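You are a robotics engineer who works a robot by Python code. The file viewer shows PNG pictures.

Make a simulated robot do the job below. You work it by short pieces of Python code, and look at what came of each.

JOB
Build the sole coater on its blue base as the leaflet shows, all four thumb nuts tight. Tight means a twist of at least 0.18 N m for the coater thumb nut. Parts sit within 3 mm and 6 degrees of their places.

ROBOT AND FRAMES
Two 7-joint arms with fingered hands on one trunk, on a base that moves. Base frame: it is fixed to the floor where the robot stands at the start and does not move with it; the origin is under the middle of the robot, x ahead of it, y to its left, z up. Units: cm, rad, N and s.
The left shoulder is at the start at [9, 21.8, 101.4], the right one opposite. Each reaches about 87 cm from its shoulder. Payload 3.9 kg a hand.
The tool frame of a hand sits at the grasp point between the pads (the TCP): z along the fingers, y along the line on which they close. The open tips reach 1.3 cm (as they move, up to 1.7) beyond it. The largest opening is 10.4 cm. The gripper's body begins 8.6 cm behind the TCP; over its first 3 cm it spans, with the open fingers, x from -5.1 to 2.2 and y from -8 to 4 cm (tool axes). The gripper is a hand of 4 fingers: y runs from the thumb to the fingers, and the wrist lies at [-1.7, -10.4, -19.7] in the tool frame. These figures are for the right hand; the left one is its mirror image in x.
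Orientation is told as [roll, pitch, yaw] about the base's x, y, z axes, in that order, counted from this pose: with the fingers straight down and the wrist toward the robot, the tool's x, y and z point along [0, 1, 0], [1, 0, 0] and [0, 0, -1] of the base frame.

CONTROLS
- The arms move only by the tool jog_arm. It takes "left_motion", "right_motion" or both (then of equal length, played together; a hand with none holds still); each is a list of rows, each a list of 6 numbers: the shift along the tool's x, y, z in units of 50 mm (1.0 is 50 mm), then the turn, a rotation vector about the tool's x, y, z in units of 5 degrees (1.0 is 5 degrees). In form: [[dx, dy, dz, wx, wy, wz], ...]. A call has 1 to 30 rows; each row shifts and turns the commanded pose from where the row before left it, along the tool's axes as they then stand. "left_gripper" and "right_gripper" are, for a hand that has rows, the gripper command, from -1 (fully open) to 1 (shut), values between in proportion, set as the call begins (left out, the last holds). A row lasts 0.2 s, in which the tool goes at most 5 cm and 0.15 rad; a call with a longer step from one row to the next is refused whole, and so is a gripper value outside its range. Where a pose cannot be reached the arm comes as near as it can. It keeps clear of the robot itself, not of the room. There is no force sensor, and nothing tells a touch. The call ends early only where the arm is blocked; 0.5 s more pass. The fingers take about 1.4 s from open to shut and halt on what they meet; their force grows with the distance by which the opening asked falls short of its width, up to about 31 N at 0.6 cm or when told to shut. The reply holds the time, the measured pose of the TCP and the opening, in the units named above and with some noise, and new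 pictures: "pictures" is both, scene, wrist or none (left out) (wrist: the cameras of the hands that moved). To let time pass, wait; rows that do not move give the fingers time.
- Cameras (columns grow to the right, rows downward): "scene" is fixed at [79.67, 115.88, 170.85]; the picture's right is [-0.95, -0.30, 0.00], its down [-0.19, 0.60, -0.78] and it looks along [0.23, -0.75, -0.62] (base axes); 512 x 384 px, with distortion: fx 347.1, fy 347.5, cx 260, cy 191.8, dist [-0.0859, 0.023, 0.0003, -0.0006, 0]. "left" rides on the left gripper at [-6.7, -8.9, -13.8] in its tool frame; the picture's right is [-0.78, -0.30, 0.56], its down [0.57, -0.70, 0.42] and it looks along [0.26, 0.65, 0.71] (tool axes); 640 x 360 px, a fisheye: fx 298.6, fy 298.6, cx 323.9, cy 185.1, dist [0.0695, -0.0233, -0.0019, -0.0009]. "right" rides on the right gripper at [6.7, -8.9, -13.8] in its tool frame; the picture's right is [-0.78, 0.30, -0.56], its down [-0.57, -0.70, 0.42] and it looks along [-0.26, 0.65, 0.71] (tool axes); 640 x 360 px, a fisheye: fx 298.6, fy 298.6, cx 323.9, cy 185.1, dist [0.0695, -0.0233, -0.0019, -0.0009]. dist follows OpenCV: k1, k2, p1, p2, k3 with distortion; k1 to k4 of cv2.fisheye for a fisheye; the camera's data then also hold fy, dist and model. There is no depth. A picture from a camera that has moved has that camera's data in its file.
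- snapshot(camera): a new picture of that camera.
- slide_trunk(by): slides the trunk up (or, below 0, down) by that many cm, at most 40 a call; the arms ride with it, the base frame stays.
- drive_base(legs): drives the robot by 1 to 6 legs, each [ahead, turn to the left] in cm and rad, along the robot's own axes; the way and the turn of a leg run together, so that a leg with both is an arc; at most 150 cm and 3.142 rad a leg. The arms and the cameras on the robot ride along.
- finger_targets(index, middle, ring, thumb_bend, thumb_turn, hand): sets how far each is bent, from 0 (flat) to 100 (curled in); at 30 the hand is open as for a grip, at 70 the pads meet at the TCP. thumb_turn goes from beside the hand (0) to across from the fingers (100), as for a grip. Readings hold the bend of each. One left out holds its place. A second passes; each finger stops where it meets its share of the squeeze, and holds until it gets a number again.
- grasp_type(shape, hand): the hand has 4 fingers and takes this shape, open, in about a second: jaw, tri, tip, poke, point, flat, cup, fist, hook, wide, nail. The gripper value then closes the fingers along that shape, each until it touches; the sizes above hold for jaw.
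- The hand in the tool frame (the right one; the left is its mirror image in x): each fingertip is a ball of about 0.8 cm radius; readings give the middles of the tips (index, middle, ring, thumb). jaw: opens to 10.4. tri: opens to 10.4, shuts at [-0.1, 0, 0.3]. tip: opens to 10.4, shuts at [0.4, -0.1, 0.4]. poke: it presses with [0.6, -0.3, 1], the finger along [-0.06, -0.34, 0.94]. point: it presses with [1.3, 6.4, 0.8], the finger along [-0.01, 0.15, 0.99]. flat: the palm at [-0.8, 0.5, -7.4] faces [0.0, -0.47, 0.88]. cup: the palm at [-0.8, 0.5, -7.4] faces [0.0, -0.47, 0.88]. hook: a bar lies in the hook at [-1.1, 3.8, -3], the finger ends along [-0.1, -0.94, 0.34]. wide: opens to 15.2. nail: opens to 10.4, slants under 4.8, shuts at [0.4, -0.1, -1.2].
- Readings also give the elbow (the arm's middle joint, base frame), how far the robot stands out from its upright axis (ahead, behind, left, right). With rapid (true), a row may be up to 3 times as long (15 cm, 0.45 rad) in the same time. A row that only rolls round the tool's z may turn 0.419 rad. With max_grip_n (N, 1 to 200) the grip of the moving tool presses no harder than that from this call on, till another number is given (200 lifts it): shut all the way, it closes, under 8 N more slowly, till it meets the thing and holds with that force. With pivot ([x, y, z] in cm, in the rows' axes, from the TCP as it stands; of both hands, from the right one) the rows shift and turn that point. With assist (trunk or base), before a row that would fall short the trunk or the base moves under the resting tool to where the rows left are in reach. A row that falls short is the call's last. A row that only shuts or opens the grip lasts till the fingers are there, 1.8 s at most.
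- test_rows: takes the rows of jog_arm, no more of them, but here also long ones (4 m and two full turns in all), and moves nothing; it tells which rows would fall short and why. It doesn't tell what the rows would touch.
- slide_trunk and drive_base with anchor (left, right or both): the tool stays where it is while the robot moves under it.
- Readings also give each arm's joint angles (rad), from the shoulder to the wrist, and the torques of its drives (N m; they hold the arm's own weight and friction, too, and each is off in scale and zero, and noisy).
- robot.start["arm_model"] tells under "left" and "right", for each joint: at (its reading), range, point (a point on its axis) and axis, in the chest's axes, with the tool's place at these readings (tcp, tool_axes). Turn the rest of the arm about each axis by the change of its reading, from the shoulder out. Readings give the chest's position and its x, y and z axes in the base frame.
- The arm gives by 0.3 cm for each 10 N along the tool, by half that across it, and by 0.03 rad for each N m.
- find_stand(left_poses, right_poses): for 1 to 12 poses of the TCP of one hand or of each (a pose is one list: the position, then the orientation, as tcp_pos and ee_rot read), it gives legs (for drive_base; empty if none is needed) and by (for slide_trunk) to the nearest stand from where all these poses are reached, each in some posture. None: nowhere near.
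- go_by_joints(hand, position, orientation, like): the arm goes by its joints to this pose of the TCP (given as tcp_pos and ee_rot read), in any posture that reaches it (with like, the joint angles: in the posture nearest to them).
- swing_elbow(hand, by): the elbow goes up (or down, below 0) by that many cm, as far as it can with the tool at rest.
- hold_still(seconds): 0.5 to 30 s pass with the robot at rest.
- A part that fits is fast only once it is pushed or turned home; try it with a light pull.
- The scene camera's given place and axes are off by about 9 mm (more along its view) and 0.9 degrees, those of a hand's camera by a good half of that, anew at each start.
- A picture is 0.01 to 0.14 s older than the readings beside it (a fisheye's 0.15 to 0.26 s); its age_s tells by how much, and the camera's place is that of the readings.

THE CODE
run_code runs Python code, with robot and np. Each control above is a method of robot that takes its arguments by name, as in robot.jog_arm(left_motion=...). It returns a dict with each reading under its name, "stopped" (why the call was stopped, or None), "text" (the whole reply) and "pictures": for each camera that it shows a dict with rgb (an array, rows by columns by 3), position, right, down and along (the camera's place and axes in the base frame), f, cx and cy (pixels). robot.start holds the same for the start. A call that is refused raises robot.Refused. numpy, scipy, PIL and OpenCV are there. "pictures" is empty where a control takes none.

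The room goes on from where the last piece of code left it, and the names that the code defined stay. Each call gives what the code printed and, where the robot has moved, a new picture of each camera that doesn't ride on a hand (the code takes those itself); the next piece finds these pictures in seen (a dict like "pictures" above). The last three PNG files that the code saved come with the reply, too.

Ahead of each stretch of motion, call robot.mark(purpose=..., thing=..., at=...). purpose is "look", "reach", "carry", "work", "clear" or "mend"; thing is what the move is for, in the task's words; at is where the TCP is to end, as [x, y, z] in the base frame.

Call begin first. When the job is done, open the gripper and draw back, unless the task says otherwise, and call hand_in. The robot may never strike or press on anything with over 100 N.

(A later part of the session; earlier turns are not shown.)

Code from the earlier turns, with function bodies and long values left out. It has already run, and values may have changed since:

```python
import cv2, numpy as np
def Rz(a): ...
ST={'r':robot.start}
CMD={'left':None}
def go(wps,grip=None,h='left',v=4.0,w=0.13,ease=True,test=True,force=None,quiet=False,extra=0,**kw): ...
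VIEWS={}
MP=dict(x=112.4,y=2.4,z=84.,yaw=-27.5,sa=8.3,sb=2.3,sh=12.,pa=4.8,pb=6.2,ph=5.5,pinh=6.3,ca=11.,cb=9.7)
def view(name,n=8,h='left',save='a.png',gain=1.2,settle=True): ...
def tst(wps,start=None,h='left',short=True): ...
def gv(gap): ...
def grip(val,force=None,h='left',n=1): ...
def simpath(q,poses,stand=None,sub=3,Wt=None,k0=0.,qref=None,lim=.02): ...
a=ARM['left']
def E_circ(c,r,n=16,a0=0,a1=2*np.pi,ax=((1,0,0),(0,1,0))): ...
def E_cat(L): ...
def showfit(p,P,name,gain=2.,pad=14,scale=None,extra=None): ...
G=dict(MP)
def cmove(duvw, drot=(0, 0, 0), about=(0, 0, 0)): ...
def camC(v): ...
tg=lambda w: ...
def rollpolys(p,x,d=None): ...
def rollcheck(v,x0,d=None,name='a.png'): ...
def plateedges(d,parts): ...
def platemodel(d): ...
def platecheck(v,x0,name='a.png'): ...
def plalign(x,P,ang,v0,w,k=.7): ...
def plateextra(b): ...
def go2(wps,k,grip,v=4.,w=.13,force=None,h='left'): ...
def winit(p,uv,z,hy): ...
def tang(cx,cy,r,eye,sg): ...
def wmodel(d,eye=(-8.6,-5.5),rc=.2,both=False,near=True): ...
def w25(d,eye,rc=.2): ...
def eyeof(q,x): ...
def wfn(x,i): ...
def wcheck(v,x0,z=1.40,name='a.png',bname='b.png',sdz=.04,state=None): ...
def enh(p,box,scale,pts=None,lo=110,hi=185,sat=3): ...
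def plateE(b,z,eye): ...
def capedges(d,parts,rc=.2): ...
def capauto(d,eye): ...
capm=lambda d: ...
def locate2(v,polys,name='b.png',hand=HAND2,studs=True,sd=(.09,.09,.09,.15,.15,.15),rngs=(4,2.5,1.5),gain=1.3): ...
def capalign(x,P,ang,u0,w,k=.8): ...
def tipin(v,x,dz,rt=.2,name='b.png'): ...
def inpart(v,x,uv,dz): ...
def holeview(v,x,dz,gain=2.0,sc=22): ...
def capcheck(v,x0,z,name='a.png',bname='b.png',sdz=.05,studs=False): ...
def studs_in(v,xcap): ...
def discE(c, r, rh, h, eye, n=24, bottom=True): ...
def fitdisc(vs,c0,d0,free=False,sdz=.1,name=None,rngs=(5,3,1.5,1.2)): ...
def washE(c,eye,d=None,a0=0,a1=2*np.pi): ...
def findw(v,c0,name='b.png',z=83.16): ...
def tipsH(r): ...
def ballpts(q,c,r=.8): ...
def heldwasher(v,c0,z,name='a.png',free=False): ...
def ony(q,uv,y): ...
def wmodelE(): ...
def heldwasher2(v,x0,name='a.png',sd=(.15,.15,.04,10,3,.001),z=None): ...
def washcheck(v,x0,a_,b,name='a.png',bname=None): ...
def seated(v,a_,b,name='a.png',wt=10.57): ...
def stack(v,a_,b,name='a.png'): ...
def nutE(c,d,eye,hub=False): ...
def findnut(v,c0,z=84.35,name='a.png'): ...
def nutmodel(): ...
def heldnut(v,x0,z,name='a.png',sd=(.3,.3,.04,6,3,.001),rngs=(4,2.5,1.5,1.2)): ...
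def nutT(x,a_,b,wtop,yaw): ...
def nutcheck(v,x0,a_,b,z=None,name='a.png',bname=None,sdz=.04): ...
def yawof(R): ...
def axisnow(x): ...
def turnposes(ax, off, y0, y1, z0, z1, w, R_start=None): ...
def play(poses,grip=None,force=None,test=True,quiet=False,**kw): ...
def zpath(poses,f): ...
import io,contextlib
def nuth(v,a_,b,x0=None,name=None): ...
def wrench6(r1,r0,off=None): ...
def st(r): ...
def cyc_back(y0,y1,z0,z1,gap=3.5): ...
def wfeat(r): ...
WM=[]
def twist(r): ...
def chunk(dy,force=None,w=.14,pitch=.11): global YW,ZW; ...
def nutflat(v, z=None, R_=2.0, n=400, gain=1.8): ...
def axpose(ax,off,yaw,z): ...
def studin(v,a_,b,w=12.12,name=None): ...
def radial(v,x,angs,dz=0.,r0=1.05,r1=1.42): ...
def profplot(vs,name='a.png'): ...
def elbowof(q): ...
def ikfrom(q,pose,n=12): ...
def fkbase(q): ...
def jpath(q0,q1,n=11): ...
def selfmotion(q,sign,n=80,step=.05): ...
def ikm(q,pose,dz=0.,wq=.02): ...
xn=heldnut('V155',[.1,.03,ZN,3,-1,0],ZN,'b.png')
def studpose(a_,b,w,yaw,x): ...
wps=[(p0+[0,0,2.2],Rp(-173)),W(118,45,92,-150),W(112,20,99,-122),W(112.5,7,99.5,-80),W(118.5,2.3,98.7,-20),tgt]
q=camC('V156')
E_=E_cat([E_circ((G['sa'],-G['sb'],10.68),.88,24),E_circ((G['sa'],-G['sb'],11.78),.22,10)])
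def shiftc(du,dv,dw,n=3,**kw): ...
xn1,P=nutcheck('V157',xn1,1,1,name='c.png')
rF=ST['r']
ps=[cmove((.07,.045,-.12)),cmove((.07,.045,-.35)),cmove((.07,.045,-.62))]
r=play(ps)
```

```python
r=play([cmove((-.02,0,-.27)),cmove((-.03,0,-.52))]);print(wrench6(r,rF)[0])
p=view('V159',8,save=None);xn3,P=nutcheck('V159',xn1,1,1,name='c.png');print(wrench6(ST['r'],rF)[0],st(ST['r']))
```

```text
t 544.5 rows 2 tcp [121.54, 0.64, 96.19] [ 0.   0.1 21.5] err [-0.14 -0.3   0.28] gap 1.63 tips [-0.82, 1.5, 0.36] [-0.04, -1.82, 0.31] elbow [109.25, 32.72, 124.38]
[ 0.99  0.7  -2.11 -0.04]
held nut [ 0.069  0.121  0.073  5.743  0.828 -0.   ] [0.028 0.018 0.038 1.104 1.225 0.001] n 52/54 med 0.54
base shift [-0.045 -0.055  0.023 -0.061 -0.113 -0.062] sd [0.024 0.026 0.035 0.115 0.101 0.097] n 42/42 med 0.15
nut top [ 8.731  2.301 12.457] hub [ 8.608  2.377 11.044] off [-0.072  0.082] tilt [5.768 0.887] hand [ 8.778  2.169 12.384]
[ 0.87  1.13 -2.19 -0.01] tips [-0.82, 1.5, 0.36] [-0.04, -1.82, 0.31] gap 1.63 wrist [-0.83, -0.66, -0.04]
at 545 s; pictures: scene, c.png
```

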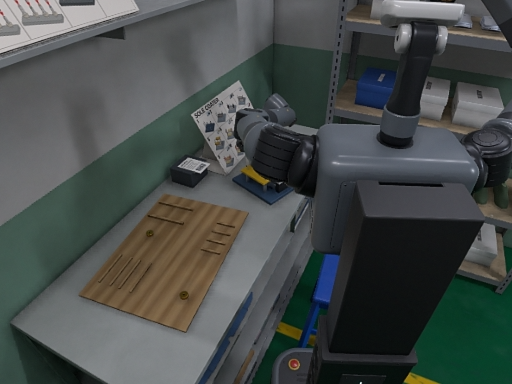

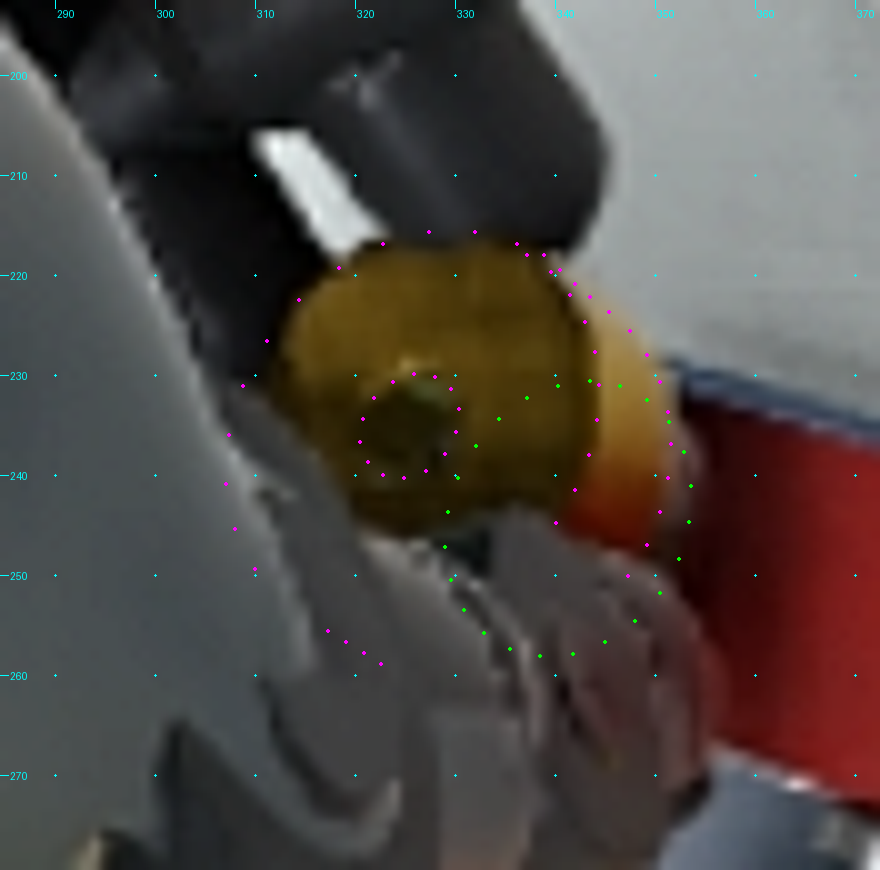

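```python
NO=np.array([.08,.10,.08]);AX=axisnow(NO);ZW=CMD['left'][0][2];YW=22;print(AX,ZW)
for y2 in(-135,-140,-145,-150):
    print(y2,tst(turnposes(AX,NO,22,y2,ZW,ZW,.2)))
for y1 in(30,40,45,50,55,60):
    print(y1,tst(turnposes(AX,NO,22,-135,ZW,ZW,.3)+turnposes(AX,NO,-135,y1,ZW,ZW,.3)))
q=ST['r']['left_joint angles']
for ys in(np.linspace(22,-150,12),np.linspace(22,60,5)):
    Q,E=simpath(q,[axpose(AX,NO,y,ZW) for y in ys]);print(np.c_[ys,Q[:,3],Q[:,5],Q[:,6],E].round(2))
```

```text
[121.717   1.063  95.991] 95.91059602118467
-135 ok
-140 ok
-145 ok
-150  row 17 (row 17: the arm is stretched; short by 0.0 cm and 0.122 rad; the last pose is in reach with the trunk moved by -5.0 cm; with assist the robot looks for a 
30 ok
40  row 23 (row 23: the arm is stretched; short by 0.1 cm and 0.122 rad; the last pose is in reach with the trunk moved by -10.0 cm; with assist the robot looks for a
45  row 22, 23 (row 22: the arm is stretched; short by 0.1 cm and 0.07 rad; the last pose is in reach with the trunk moved by -15.0 cm; with assist the robot looks fo
50  row 22, 23 (row 22: the arm is stretched; short by 0.2 cm and 0.157 rad; no clear posture reaches the last pose from here; it does with the base 10.0 cm ahead and
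55  row 23, 24 (row 23: the arm is stretched; short by 0.1 cm and 0.262 rad; no clear posture reaches the last pose from here; it does with the base 10.0 cm ahead and
60  row 23, 24 (row 23: the arm is stretched; short by 0.2 cm and 0.314 rad; no clear posture reaches the last pose from here; it does with the base 10.0 cm ahead and
[[  22.      0.79   -1.6     2.23    0.  ]
 [   6.36    1.07   -1.5     2.12    0.  ]
 [  -9.27    1.26   -1.37    1.98    0.  ]
 [ -24.91    1.38   -1.2     1.82    0.  ]
 [ -40.55    1.45   -1.      1.62    0.  ]
 [ -56.18    1.48   -0.79    1.38    0.  ]
 [ -71.82    1.47   -0.59    1.06    0.  ]
 [ -87.45    1.43   -0.44    0.55    0.  ]
 [-103.09    1.3    -0.5    -0.2     0.  ]
 [-118.73    1.08   -0.75   -0.76    0.  ]
 [-134.36    0.77   -1.03   -1.18    0.  ]
 [-150.      1.35   -1.68   -1.12   33.41]]
[[22.    0.79 -1.6   2.23  0.  ]
 [31.5   0.37 -1.59  2.19  0.02]
 [41.    0.37 -1.71  2.45 16.11]
 [50.5   0.37 -1.56  2.45  1.98]
 [60.    0.37 -1.56  2.55  2.88]]
at 545 s; pictures: scene
```

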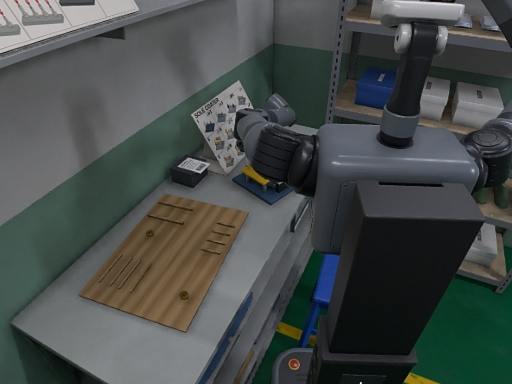

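```python
robot.mark(purpose='work',thing='second thumb nut',at=[121.6,0.7,95.9])
TURN=0
chunk(160,pitch=.08);TURN+=160
rg=ST['r'];r=grip(gv(3.4));print('load that was on the hand',wrench6(rg,r)[0])
p=view('V160',8);nuth('V160',1,1,[.08,.1,.2,3.5,-1.5,0],name='c.png');print(ST['r']['left_tcp_pos'],ST['r']['left_joint angles'])
```

```text
yaw -138 t 549.6 err [-0.1  -0.18  0.15] [   0.2    0.  -138.8] tips [-0.87, 1.59, 0.41] [0.03, -1.73, 0.32] gap 1.72 wrist [-0.74, 1.04, -0.19] twist 0.022
t 551.0 gap 3.41 tips [[-0.85, 2.49, 0.45], [1.03, 2.53, 0.4], [2.94, -0.69, -5.55], [0.03, -2.6, 0.33]] bend [57.0, 57.0, 96.0, 57.0, 100.0] tcp [121.76, 1.05, 96.1] None
load that was on the hand [ 3.61 -2.4   0.27 -0.03]
V160 top w 12.322 miss [-0.029 -0.006] free fit [ 8.636  2.361 12.415] in hand [ 0.26 -0.02 -0.02] hand [ 8.76  2.53 12.34]
[121.74, 1.04, 96.1] [1.117, 0.817, -1.082, 0.642, 2.068, -1.138, -1.281]
at 552 s; pictures: scene, a.png, c.png
```

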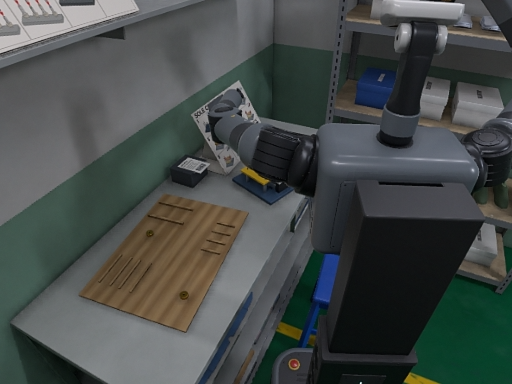

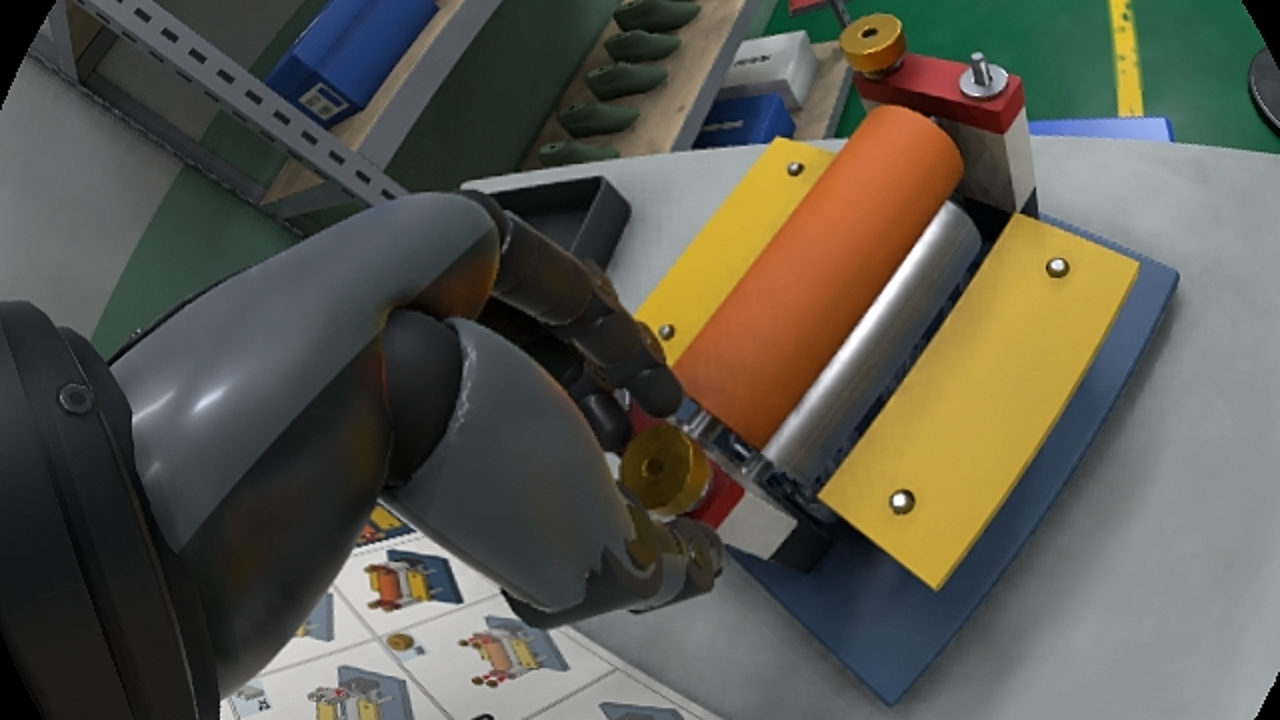

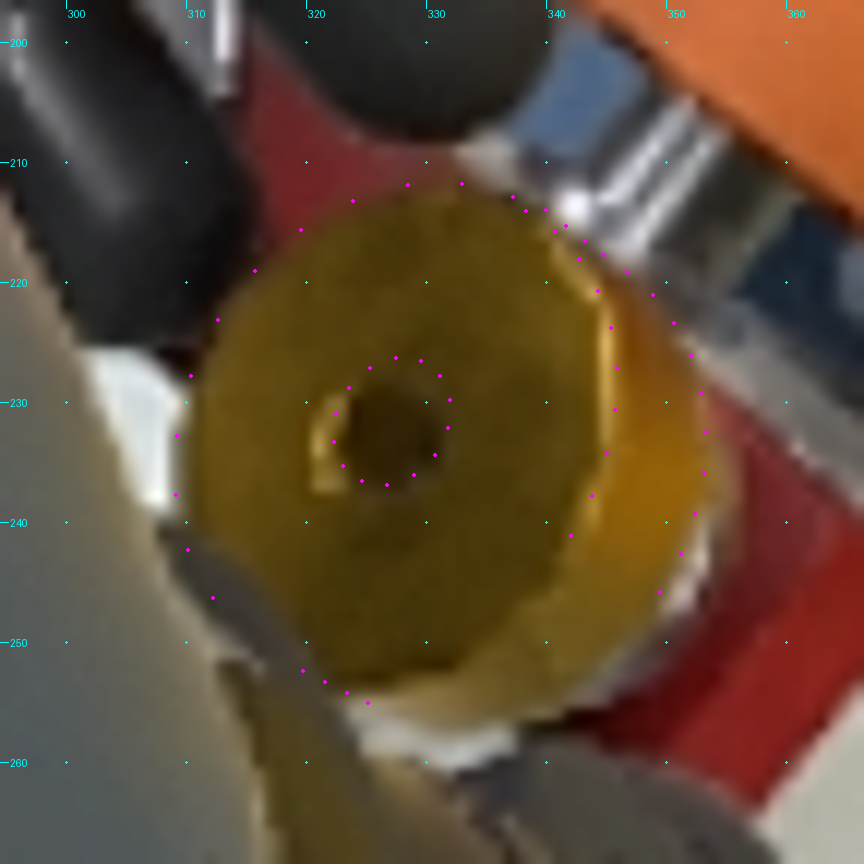

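```python
AX=AX+[-.13,.05,0];VN=161
def back(y1,ztarget,lift=0.):
    global YW,ZW
    z1=ZW+float(np.clip(ztarget-ST['r']['left_tcp_pos'][2],-.25,.25))
    ps=turnposes(AX,NO,YW,y1,ZW,z1,.147)
    r=play(ps,quiet=True);YW=y1;ZW=z1;print('back: tcp',r['left_tcp_pos'],'q',r['left_joint angles']);return r
def look(a_,b,name=None,save=None):
    global VN
    v='V%d'%VN;VN+=1;view(v,8,save=save);return nuth(v,a_,b,[NO[0],NO[1],.1,3.5,-1.5,0],name=name)
def cycle(a_,b,y1,y2,z0,gap=3.4,name=None,save=None):
    global TURN
    back(y1,z0-.1*TURN/360)
    with contextlib.redirect_stdout(io.StringIO()): r=grip(1,12)
    print('grip',st(r),r['left_tcp_pos'])
    tw=chunk(y1-y2,pitch=.1);TURN+=y1-y2
    if tw>.14: print('twist high, TURN',TURN);return False
    rg=ST['r']
    with contextlib.redirect_stdout(io.StringIO()): r=grip(gv(gap))
    print('TURN',TURN,'load',wrench6(rg,r)[0],'tcp',r['left_tcp_pos']);look(a_,b,name,save);return True
for k in range(2):
    if not cycle(1,1,25,-138,96.08,name='c.png',save='a.png'): break
```

```text
back: tcp [121.28, 0.78, 96.02] q [1.23, 0.55, -1.457, 0.737, 1.086, -1.606, 2.253]
grip tips [-0.79, 1.78, 0.48] [-0.01, -1.68, 0.3] gap 1.71 wrist [-0.82, -0.12, -0.06] [121.46, 0.8, 95.99]
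yaw -138 t 562.6 err [-0.11 -0.15  0.25] [  -0.2   -0.4 -138.5] tips [-0.83, 1.65, 0.45] [0.1, -1.77, 0.19] gap 1.72 wrist [0.13, -0.97, 0.09] twist 0.121
TURN 323 load [-3.27  3.84 -0.27 -0.15] tcp [121.36, 1.09, 96.0]
V161 top w 12.283 miss [-0.017 -0.004] free fit [ 8.691  2.175 12.135] in hand [ 0.14  0.24 -0.02] hand [ 8.49  2.5  12.3 ]
back: tcp [121.58, 0.84, 96.09] q [1.267, 0.557, -1.559, 0.744, 1.18, -1.576, 2.269]
grip tips [-0.8, 1.53, 0.44] [-0.03, -1.89, 0.25] gap 1.74 wrist [-0.83, -0.37, -0.04] [121.5, 0.89, 96.05]
yaw -138 t 575.8 err [-0.1  -0.41  0.18] [   0.1   -0.5 -138.5] tips [-0.76, 1.37, 0.4] [-0.03, -1.89, 0.25] gap 1.63 wrist [-0.21, -0.6, 0.01] twist 0.110
TURN 486 load [-0.98  2.73  0.12 -0.14] tcp [121.45, 1.12, 96.14]
V162 top w 12.210 miss [-0.032 -0.008] free fit [ 8.619  2.405 12.362] in hand [ 0.11  0.19 -0.13] hand [ 8.51  2.45 12.34]
at 578 s; pictures: scene, a.png, c.png
```

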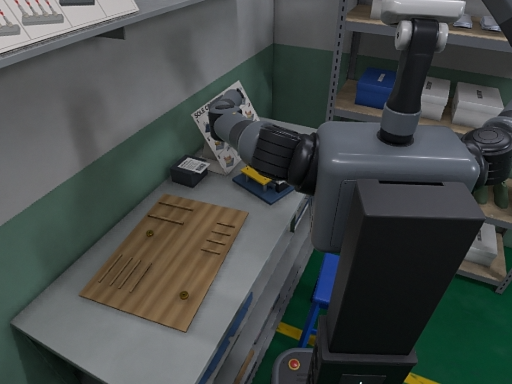

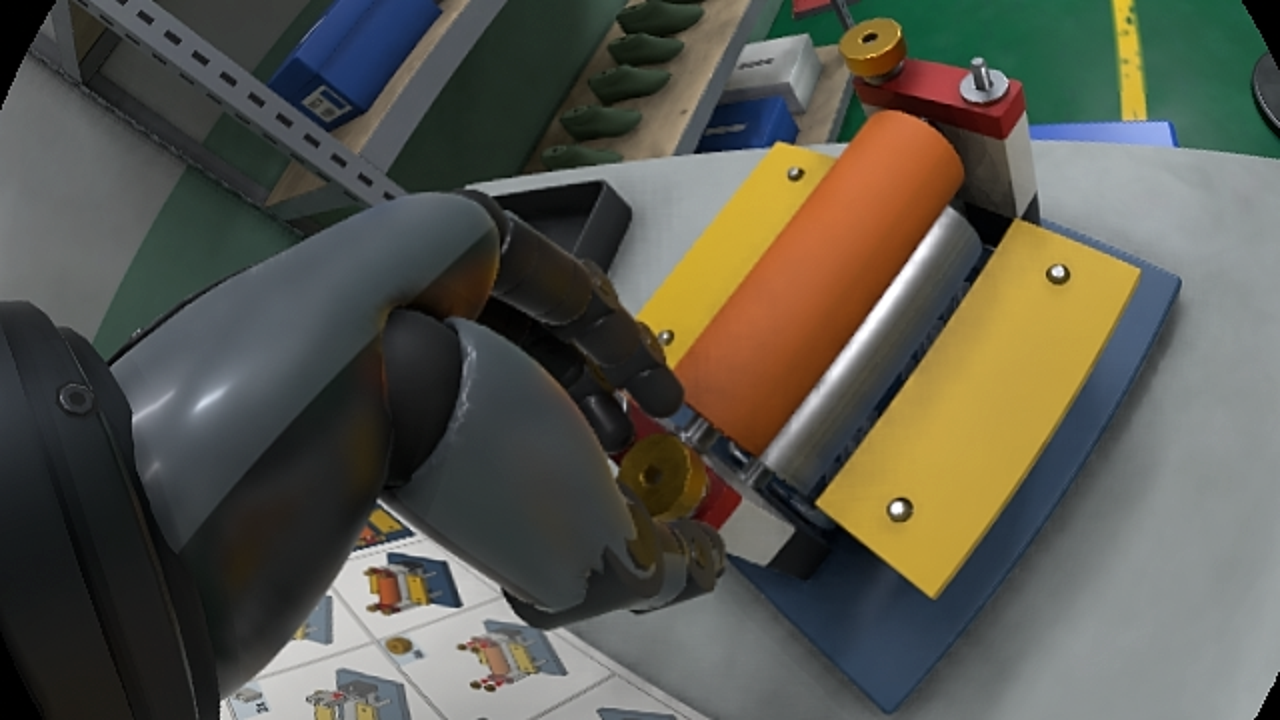

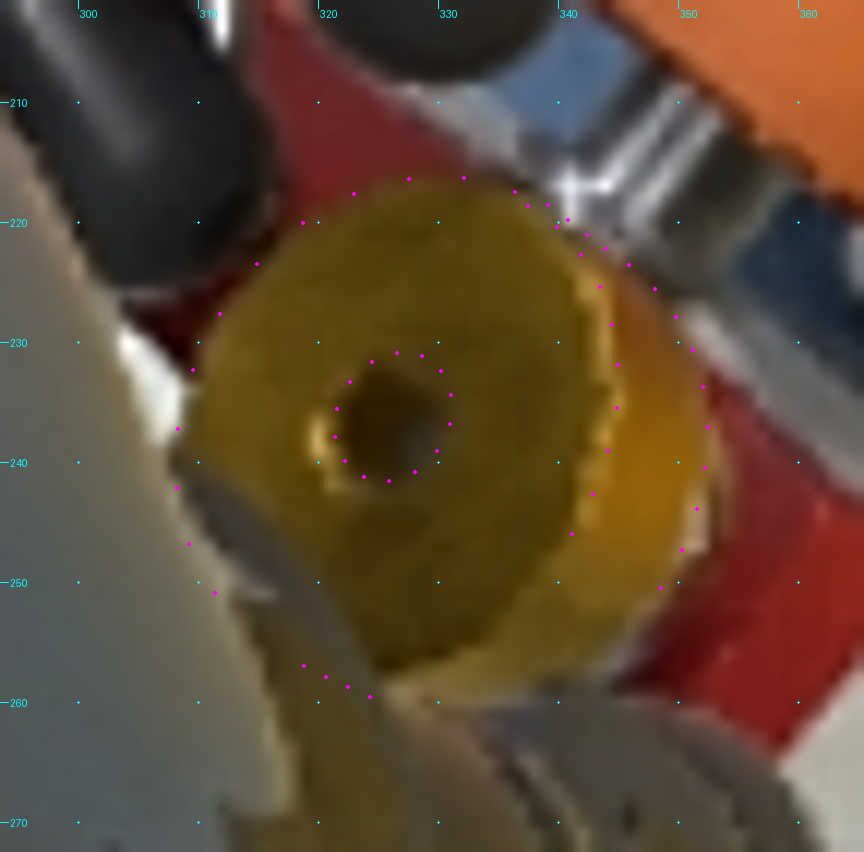

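```python
AX=AX+[.06,-.06,0];GR=[]
_chunk=chunk
def chunk(dy,force=None,w=.14,pitch=.11):
    t_=_chunk(dy,force,w,pitch);GR.append((TURN+dy,ST['r']));return t_
def cycle(a_,b,y1,y2,z0,gap=3.4,name=None,save=None,lim=.17):
    global TURN
    back(y1,z0-.1*TURN/360)
    with contextlib.redirect_stdout(io.StringIO()): r=grip(1,12)
    print('grip',st(r),r['left_tcp_pos'])
    tw=chunk(y1-y2,pitch=.1);TURN+=y1-y2
    if tw>lim: print('twist high, TURN',TURN);return False
    rg=ST['r']
    with contextlib.redirect_stdout(io.StringIO()): r=grip(gv(gap))
    print('TURN',TURN,'load',wrench6(rg,r)[0],'tcp',r['left_tcp_pos']);look(a_,b,name,save);return True
for k in range(2):
    if not cycle(1,1,25,-138,96.02,name='c.png',save='a.png'): break
```

```text
back: tcp [121.48, 0.81, 95.65] q [1.271, 0.543, -1.585, 0.716, 1.203, -1.555, 2.267]
grip tips [-0.81, 1.61, 0.41] [-0.03, -1.9, 0.27] gap 1.75 wrist [-0.83, -0.35, -0.06] [121.56, 0.79, 95.75]
yaw -138 t 588.7 err [-0.12 -0.22  0.42] [   0.    -0.3 -138.5] tips [-0.78, 1.49, 0.48] [-0.09, -1.92, 0.28] gap 1.61 wrist [-0.12, 0.5, 0.01] twist -0.052
TURN 649 load [ 0.26 -1.39  1.4   0.  ] tcp [121.5, 0.92, 95.89]
V163 top w 12.182 miss [-0.06  -0.014] free fit [ 8.642  2.184 12.059] in hand [0.1  0.08 0.05] hand [ 8.58  2.4  12.13]
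back: tcp [121.41, 0.78, 95.77] q [1.292, 0.55, -1.639, 0.731, 1.253, -1.543, 2.274]
grip tips [-0.77, 1.78, 0.37] [-0.02, -1.61, 0.23] gap 1.76 wrist [-1.05, -0.61, -0.01] [121.42, 0.76, 95.74]
yaw -138 t 601.9 err [-0.11 -0.1   0.38] [   0.3   -0.1 -138.3] tips [-0.73, 1.69, 0.3] [-0.04, -1.7, 0.32] gap 1.81 wrist [0.21, 0.58, -0.01] twist 0.003
TURN 812 load [-1.23 -2.9   0.45 -0.01] tcp [121.61, 1.0, 95.76]
V164 top w 12.144 miss [-0.033 -0.008] free fit [ 8.672  2.185 12.015] in hand [0.11 0.13 0.15] hand [ 8.56  2.43 11.99]
at 604 s; pictures: scene, a.png, c.png
```

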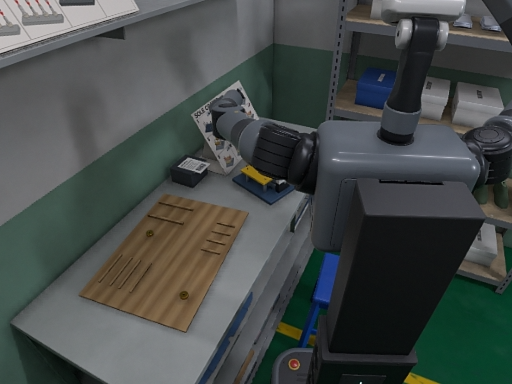

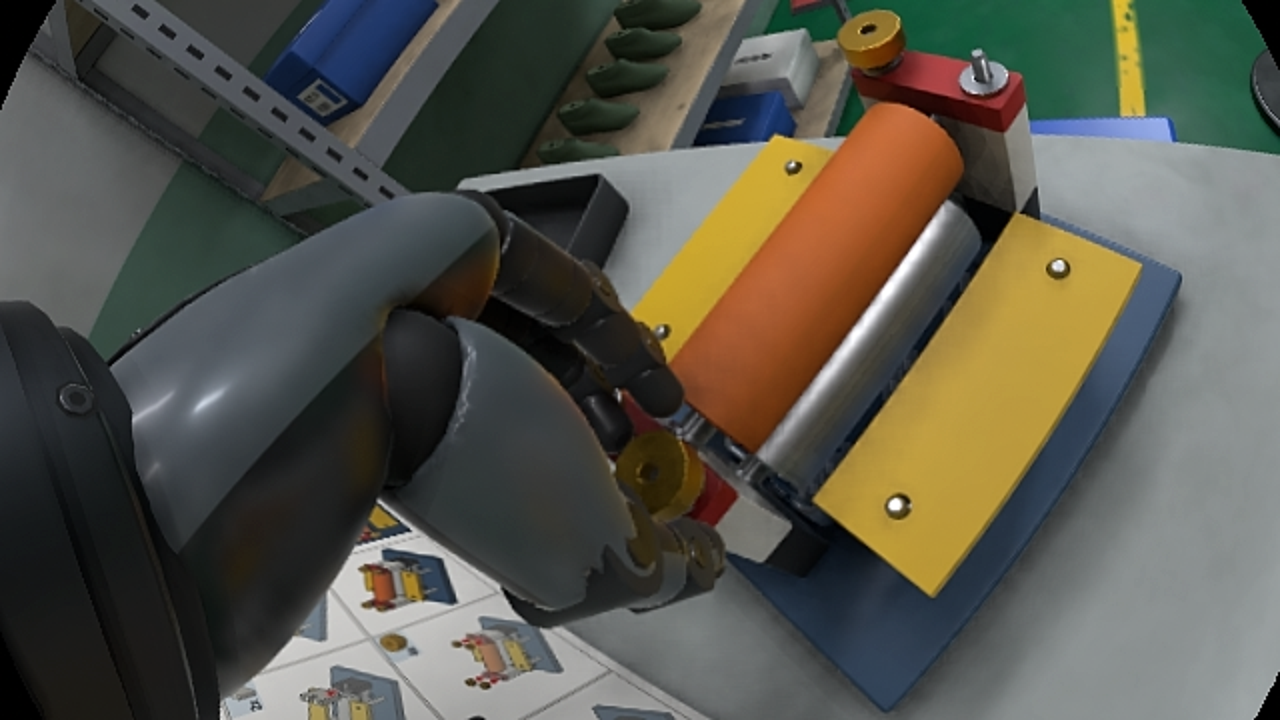

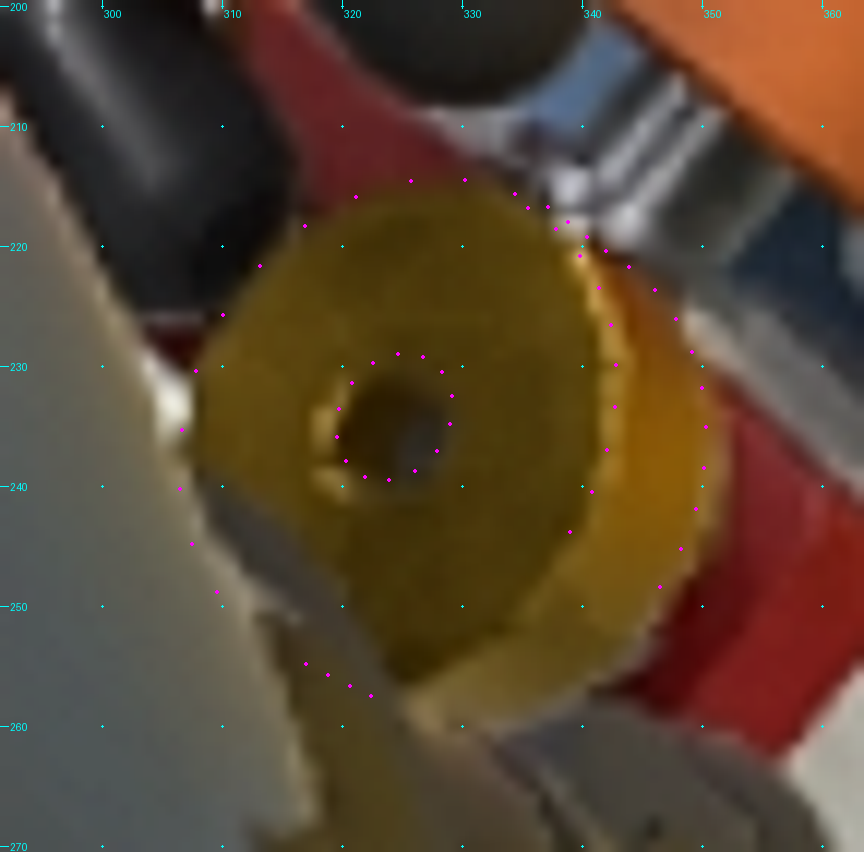

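```python
def sidem(r):
    q=np.array(r['left_joint angles']);t,R_,Ps,As=a.fk(q);f=wfeat(r)
    M=np.linalg.solve(As[4:],np.array(r['left_joint torques'][4:])-[f[j]@WM[j] for j in range(3)])
    pn=t+R_@np.array([NO[1],NO[0],.4]);l=pn-Ps[5];l/=np.linalg.norm(l);e1=R_[:,0]-l*(l@R_[:,0]);e1/=np.linalg.norm(e1);e2=np.cross(l,e1)
    return np.array([M@e1,M@e2])
_no=NO.copy();D=[]
NO=np.array([-.12,-.42,0])
for v in['V124','V125','V127','V130','V131','V133','V136','V139']: D.append((v,*sidem(VIEWS[v]['read']),twist(VIEWS[v]['read'])))
for v in['V145']: print(v,sidem(VIEWS[v]['read']).round(2),twist(VIEWS[v]['read']))
for v in['V141','V142']: print(v,sidem(VIEWS[v]['read']).round(2),twist(VIEWS[v]['read']))
NO=_no
for v in['V150','V151','V152']: print(v,sidem(VIEWS[v]['read']).round(2),twist(VIEWS[v]['read']))
for t_,r in GR: D.append((t_,*sidem(r),twist(r)))
for d in D: print(d[0],np.round(d[1:],2))
back(25,96.02-.1*TURN/360)
r=grip(1,12)
for k in range(3):
    tw=chunk(163/3,pitch=.1);TURN+=163/3;print('   side',sidem(ST['r']).round(2))
    if tw>.15: break
```

```text
V145 [-0.66  2.02] 0.0812330932880764
V141 [-0.83 -0.53] 0.0985781868267071
V142 [-0.46  0.23] 0.15356256879364671
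V150 [-0.17 -0.33] 0.1085312220207313
V151 [-0.06 -1.05] 0.2825102283601999
V152 [ 1.63 -3.  ] 0.1286460398449176
V124 [0.16 0.01 0.01]
V125 [ 0.57 -0.19  0.01]
V127 [-0.13 -0.23  0.05]
V130 [-0.31 -0.31  0.09]
V131 [-0.2  -0.26 -0.01]
V133 [-0.29  0.79 -0.06]
V136 [-0.2   0.97 -0.03]
V139 [-0.42  0.78 -0.05]
649 [-0.15  0.28 -0.05]
812 [-0.53  0.27  0.  ]
back: tcp [121.46, 0.76, 95.74] q [1.321, 0.548, -1.719, 0.733, 1.33, -1.515, 2.286]
t 609.9 gap 1.68 tips [[-0.81, 1.62, 0.5], [1.12, 1.71, 0.41], [2.93, -0.68, -5.9], [0.0, -1.83, 0.26]] bend [63.0, 64.0, 98.0, 62.0, 100.0] tcp [121.52, 0.88, 95.74] None
yaw -29.333333333333336 t 611.9 err [-0.03 -0.08  0.43] [  0.1  -0.3 -29.7] tips [-0.81, 1.62, 0.5] [0.0, -1.83, 0.26] gap 1.56 wrist [-0.69, 0.54, -0.01] twist 0.087
   side [ 0.49 -0.61]
yaw -83.66666666666667 t 613.9 err [-0.06 -0.16  0.43] [ -0.1  -0.1 -83.9] tips [-0.78, 1.46, 0.52] [0.0, -1.83, 0.26] gap 1.56 wrist [-0.4, 0.76, 0.0] twist 0.067
   side [ 0.59 -0.61]
yaw -138.0 t 616.0 err [-0.19 -0.18  0.48] [  -0.1   -0.3 -138.3] tips [-0.78, 1.48, 0.45] [-0.03, -1.95, 0.32] gap 1.71 wrist [-0.24, 0.53, 0.01] twist -0.072
   side [-0.03  0.34]
at 616 s; pictures: scene
```

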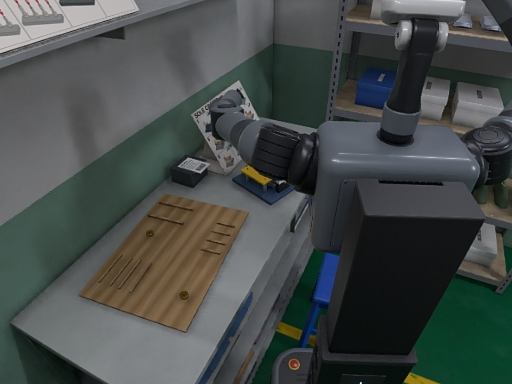

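```python
def tw2(r): return twist(r)+.085*sidem(r)[1]-.005
def step(dy,force=None,w=.14):
    global TURN
    with contextlib.redirect_stdout(io.StringIO()): chunk(dy,force,w,.1)
    TURN+=dy;r=ST['r'];print('yaw %.0f TURN %.0f'%(YW,TURN),'tcp',r['left_tcp_pos'],'tips',r['left_fingertips'][0],r['left_fingertips'][1],r['left_fingertips'][3],'side',sidem(r).round(2),'twist %.3f'%tw2(r));return tw2(r)
with contextlib.redirect_stdout(io.StringIO()): r=grip(gv(3.4))
look(1,1)
back(25,95.74)
r=grip(1,14)
for k in range(4):
    if step(163/4)>.09: break
look(1,1,'c.png','a.png');print(tw2(ST['r']))
```

```text
V165 top w 12.064 miss [-0.021 -0.005] free fit [ 8.611  2.487 12.318] in hand [ 0.1   0.16 -0.04] hand [ 8.55  2.44 12.1 ]
back: tcp [121.39, 0.82, 95.75] q [1.323, 0.553, -1.724, 0.744, 1.332, -1.517, 2.293]
t 624.0 gap 2.07 tips [[-0.81, 1.82, 0.3], [1.09, 1.55, 0.45], [3.01, -0.76, -5.59], [-0.01, -1.71, 0.25]] bend [62.0, 64.0, 96.0, 62.0, 100.0] tcp [121.4, 0.82, 95.74] None
yaw -16 TURN 1016 tcp [121.42, 1.08, 95.8] tips [-0.72, 1.86, 0.39] [1.09, 1.55, 0.45] [-0.01, -1.71, 0.25] side [ 0.15 -0.69] twist 0.020
yaw -56 TURN 1056 tcp [121.54, 1.1, 95.77] tips [-0.81, 1.88, 0.26] [1.09, 1.55, 0.45] [-0.05, -1.58, 0.19] side [-0.23 -1.21] twist 0.009
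yaw -97 TURN 1097 tcp [121.63, 1.12, 95.7] tips [-0.84, 1.73, 0.29] [1.13, 1.43, 0.34] [-0.11, -1.62, 0.2] side [-0.62 -0.56] twist -0.062
yaw -138 TURN 1138 tcp [121.68, 1.02, 95.9] tips [-0.84, 1.73, 0.29] [1.13, 1.43, 0.34] [-0.02, -1.72, 0.17] side [-0.27 -0.85] twist 0.057
V166 top w 11.974 miss [0.041 0.01 ] free fit [ 8.681  2.468 12.184] in hand [ 0.19  0.04 -0.09] hand [ 8.75  2.49 12.06]
0.02773470086877253
at 632 s; pictures: scene, a.png, c.png
```

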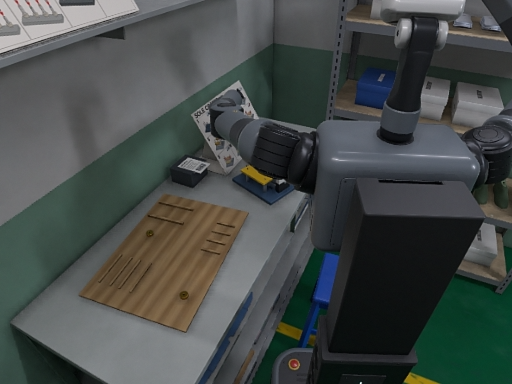

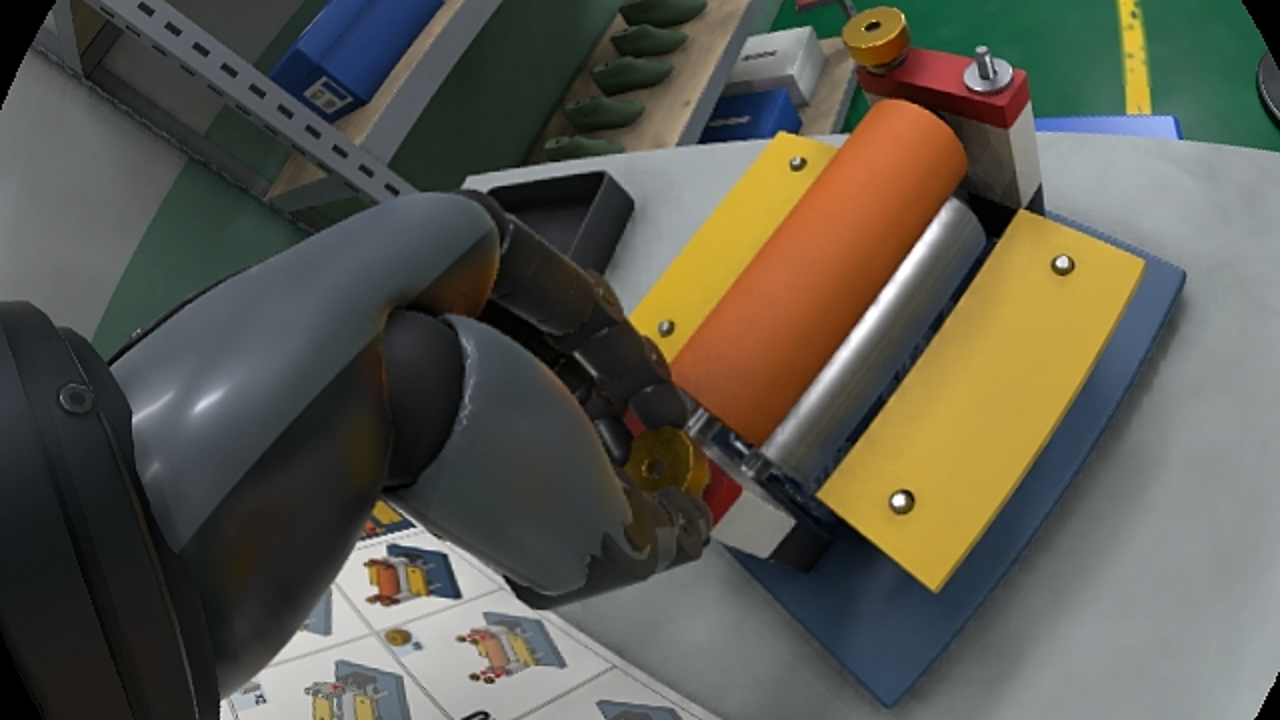

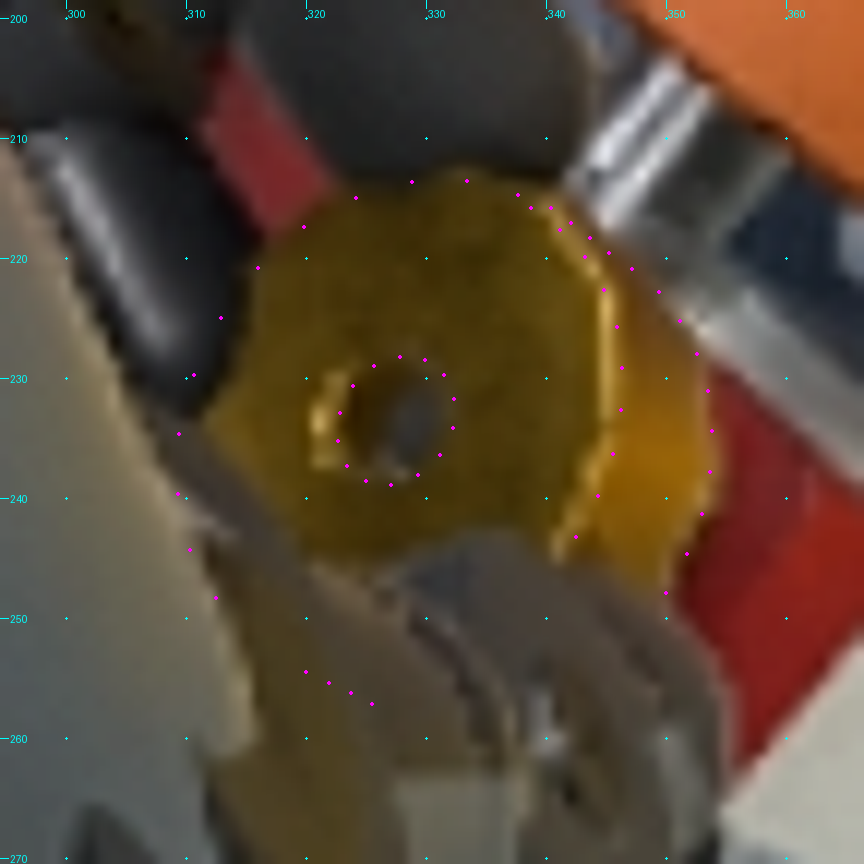

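```python
with contextlib.redirect_stdout(io.StringIO()): r=grip(gv(3.4))
look(1,1);print('free',tw2(ST['r']))
back(15,95.66);print('free',tw2(ST['r']))
r=grip(1,22);print(tw2(r))
for k in range(5):
    if step(30,w=.12)>.12: break
look(1,1,'c.png','a.png');print(tw2(ST['r']))
```

```text
V167 top w 12.085 miss [0.004 0.001] free fit [ 8.709  2.202 11.964] in hand [ 0.06  0.29 -0.  ] hand [ 8.44  2.45 12.09]
free -0.00133921035180467
back: tcp [121.38, 0.98, 95.74] q [1.36, 0.675, -1.798, 0.977, 1.3, -1.422, 2.271]
free -0.02912285175289511
t 640.1 gap 1.75 tips [[-0.76, 1.86, 0.41], [1.1, 1.51, 0.35], [2.99, -0.74, -5.86], [0.0, -1.57, 0.24]] bend [62.0, 65.0, 98.0, 63.0, 100.0] tcp [121.39, 1.0, 95.81] None
-0.05855917427141571
yaw -15 TURN 1168 tcp [121.4, 1.05, 95.75] tips [-0.76, 1.86, 0.41] [1.15, 1.33, 0.23] [0.01, -1.54, 0.27] side [ 0.45 -1.25] twist 0.005
yaw -45 TURN 1198 tcp [121.65, 1.28, 95.83] tips [-0.86, 1.86, 0.35] [1.13, 1.24, 0.26] [-0.11, -1.48, 0.18] side [ 0.11 -1.73] twist 0.127
V168 top w 11.916 miss [-0.134  0.428] free fit [ 8.652  2.756 11.776] in hand [ 0.03  0.12 -0.13] hand [ 8.49  2.61 12.05]
0.10803681222419576
at 644 s; pictures: scene, a.png, c.png
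```

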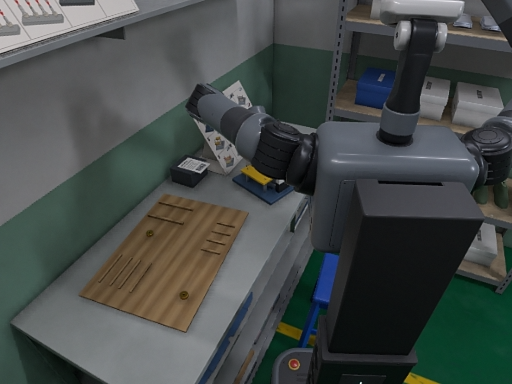

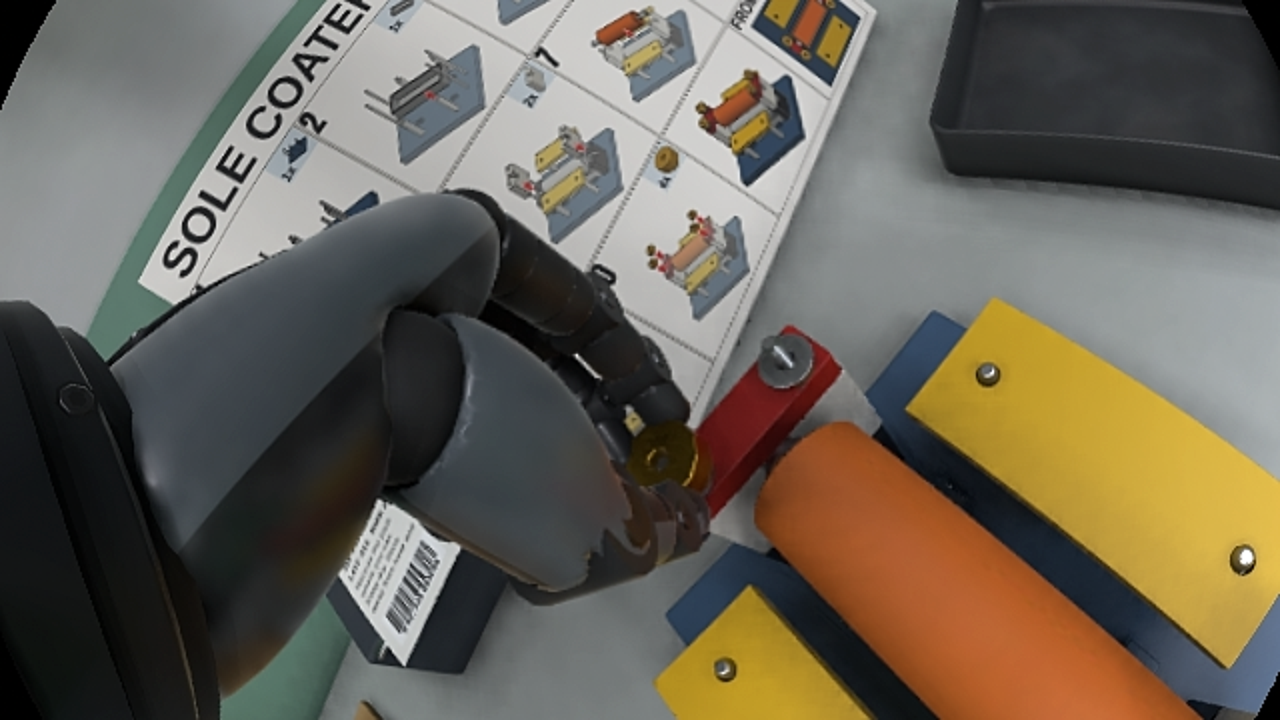

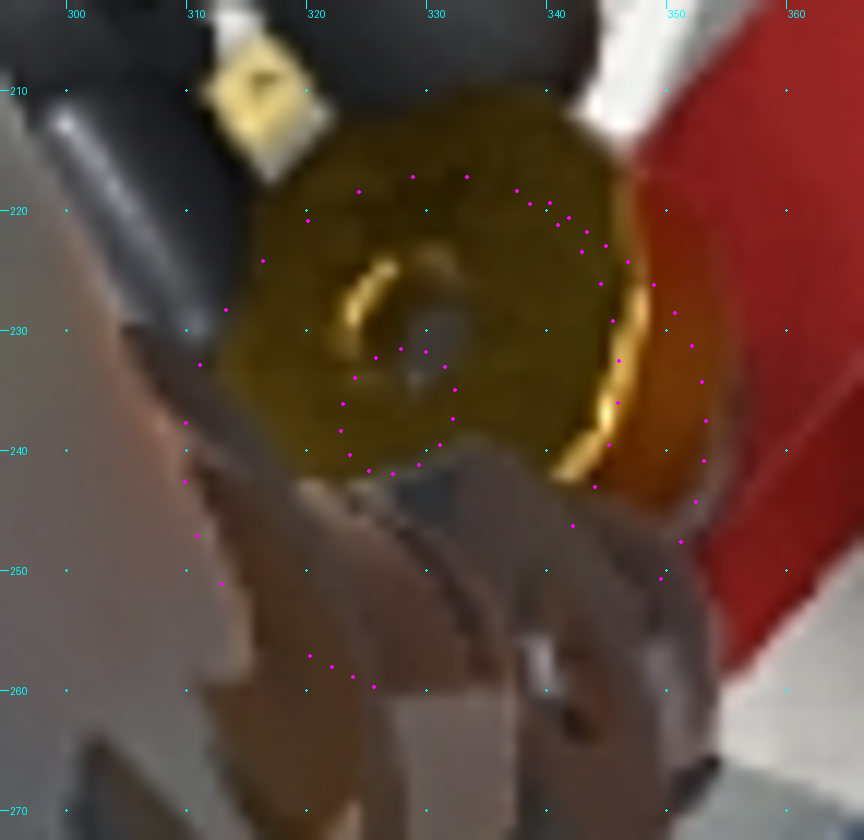

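```python
rg=ST['r']
with contextlib.redirect_stdout(io.StringIO()): r=grip(gv(3.0))
z_,inh,Hc=look(1,1,'c.png','a.png');print('free',tw2(ST['r']),twist(ST['r']),sidem(ST['r']),'load',wrench6(rg,ST['r'])[0],ST['r']['left_tcp_pos'],st(ST['r']))
```

```text
V169 top w 12.128 miss [-0.001  0.003] free fit [ 8.797  2.331 11.977] in hand [0.33 0.08 0.08] hand [ 8.34  2.32 12.05]
free 0.009937707754253951 0.01294951817693568 [0.087 0.023] load [-5.08 -3.93 -1.06 -0.21] [121.3, 0.98, 95.91] tips [-0.91, 2.32, 0.44] [0.04, -2.41, 0.25] gap 3.07 wrist [-0.76, -0.06, -0.02]
at 646 s; pictures: scene, a.png, c.png
```

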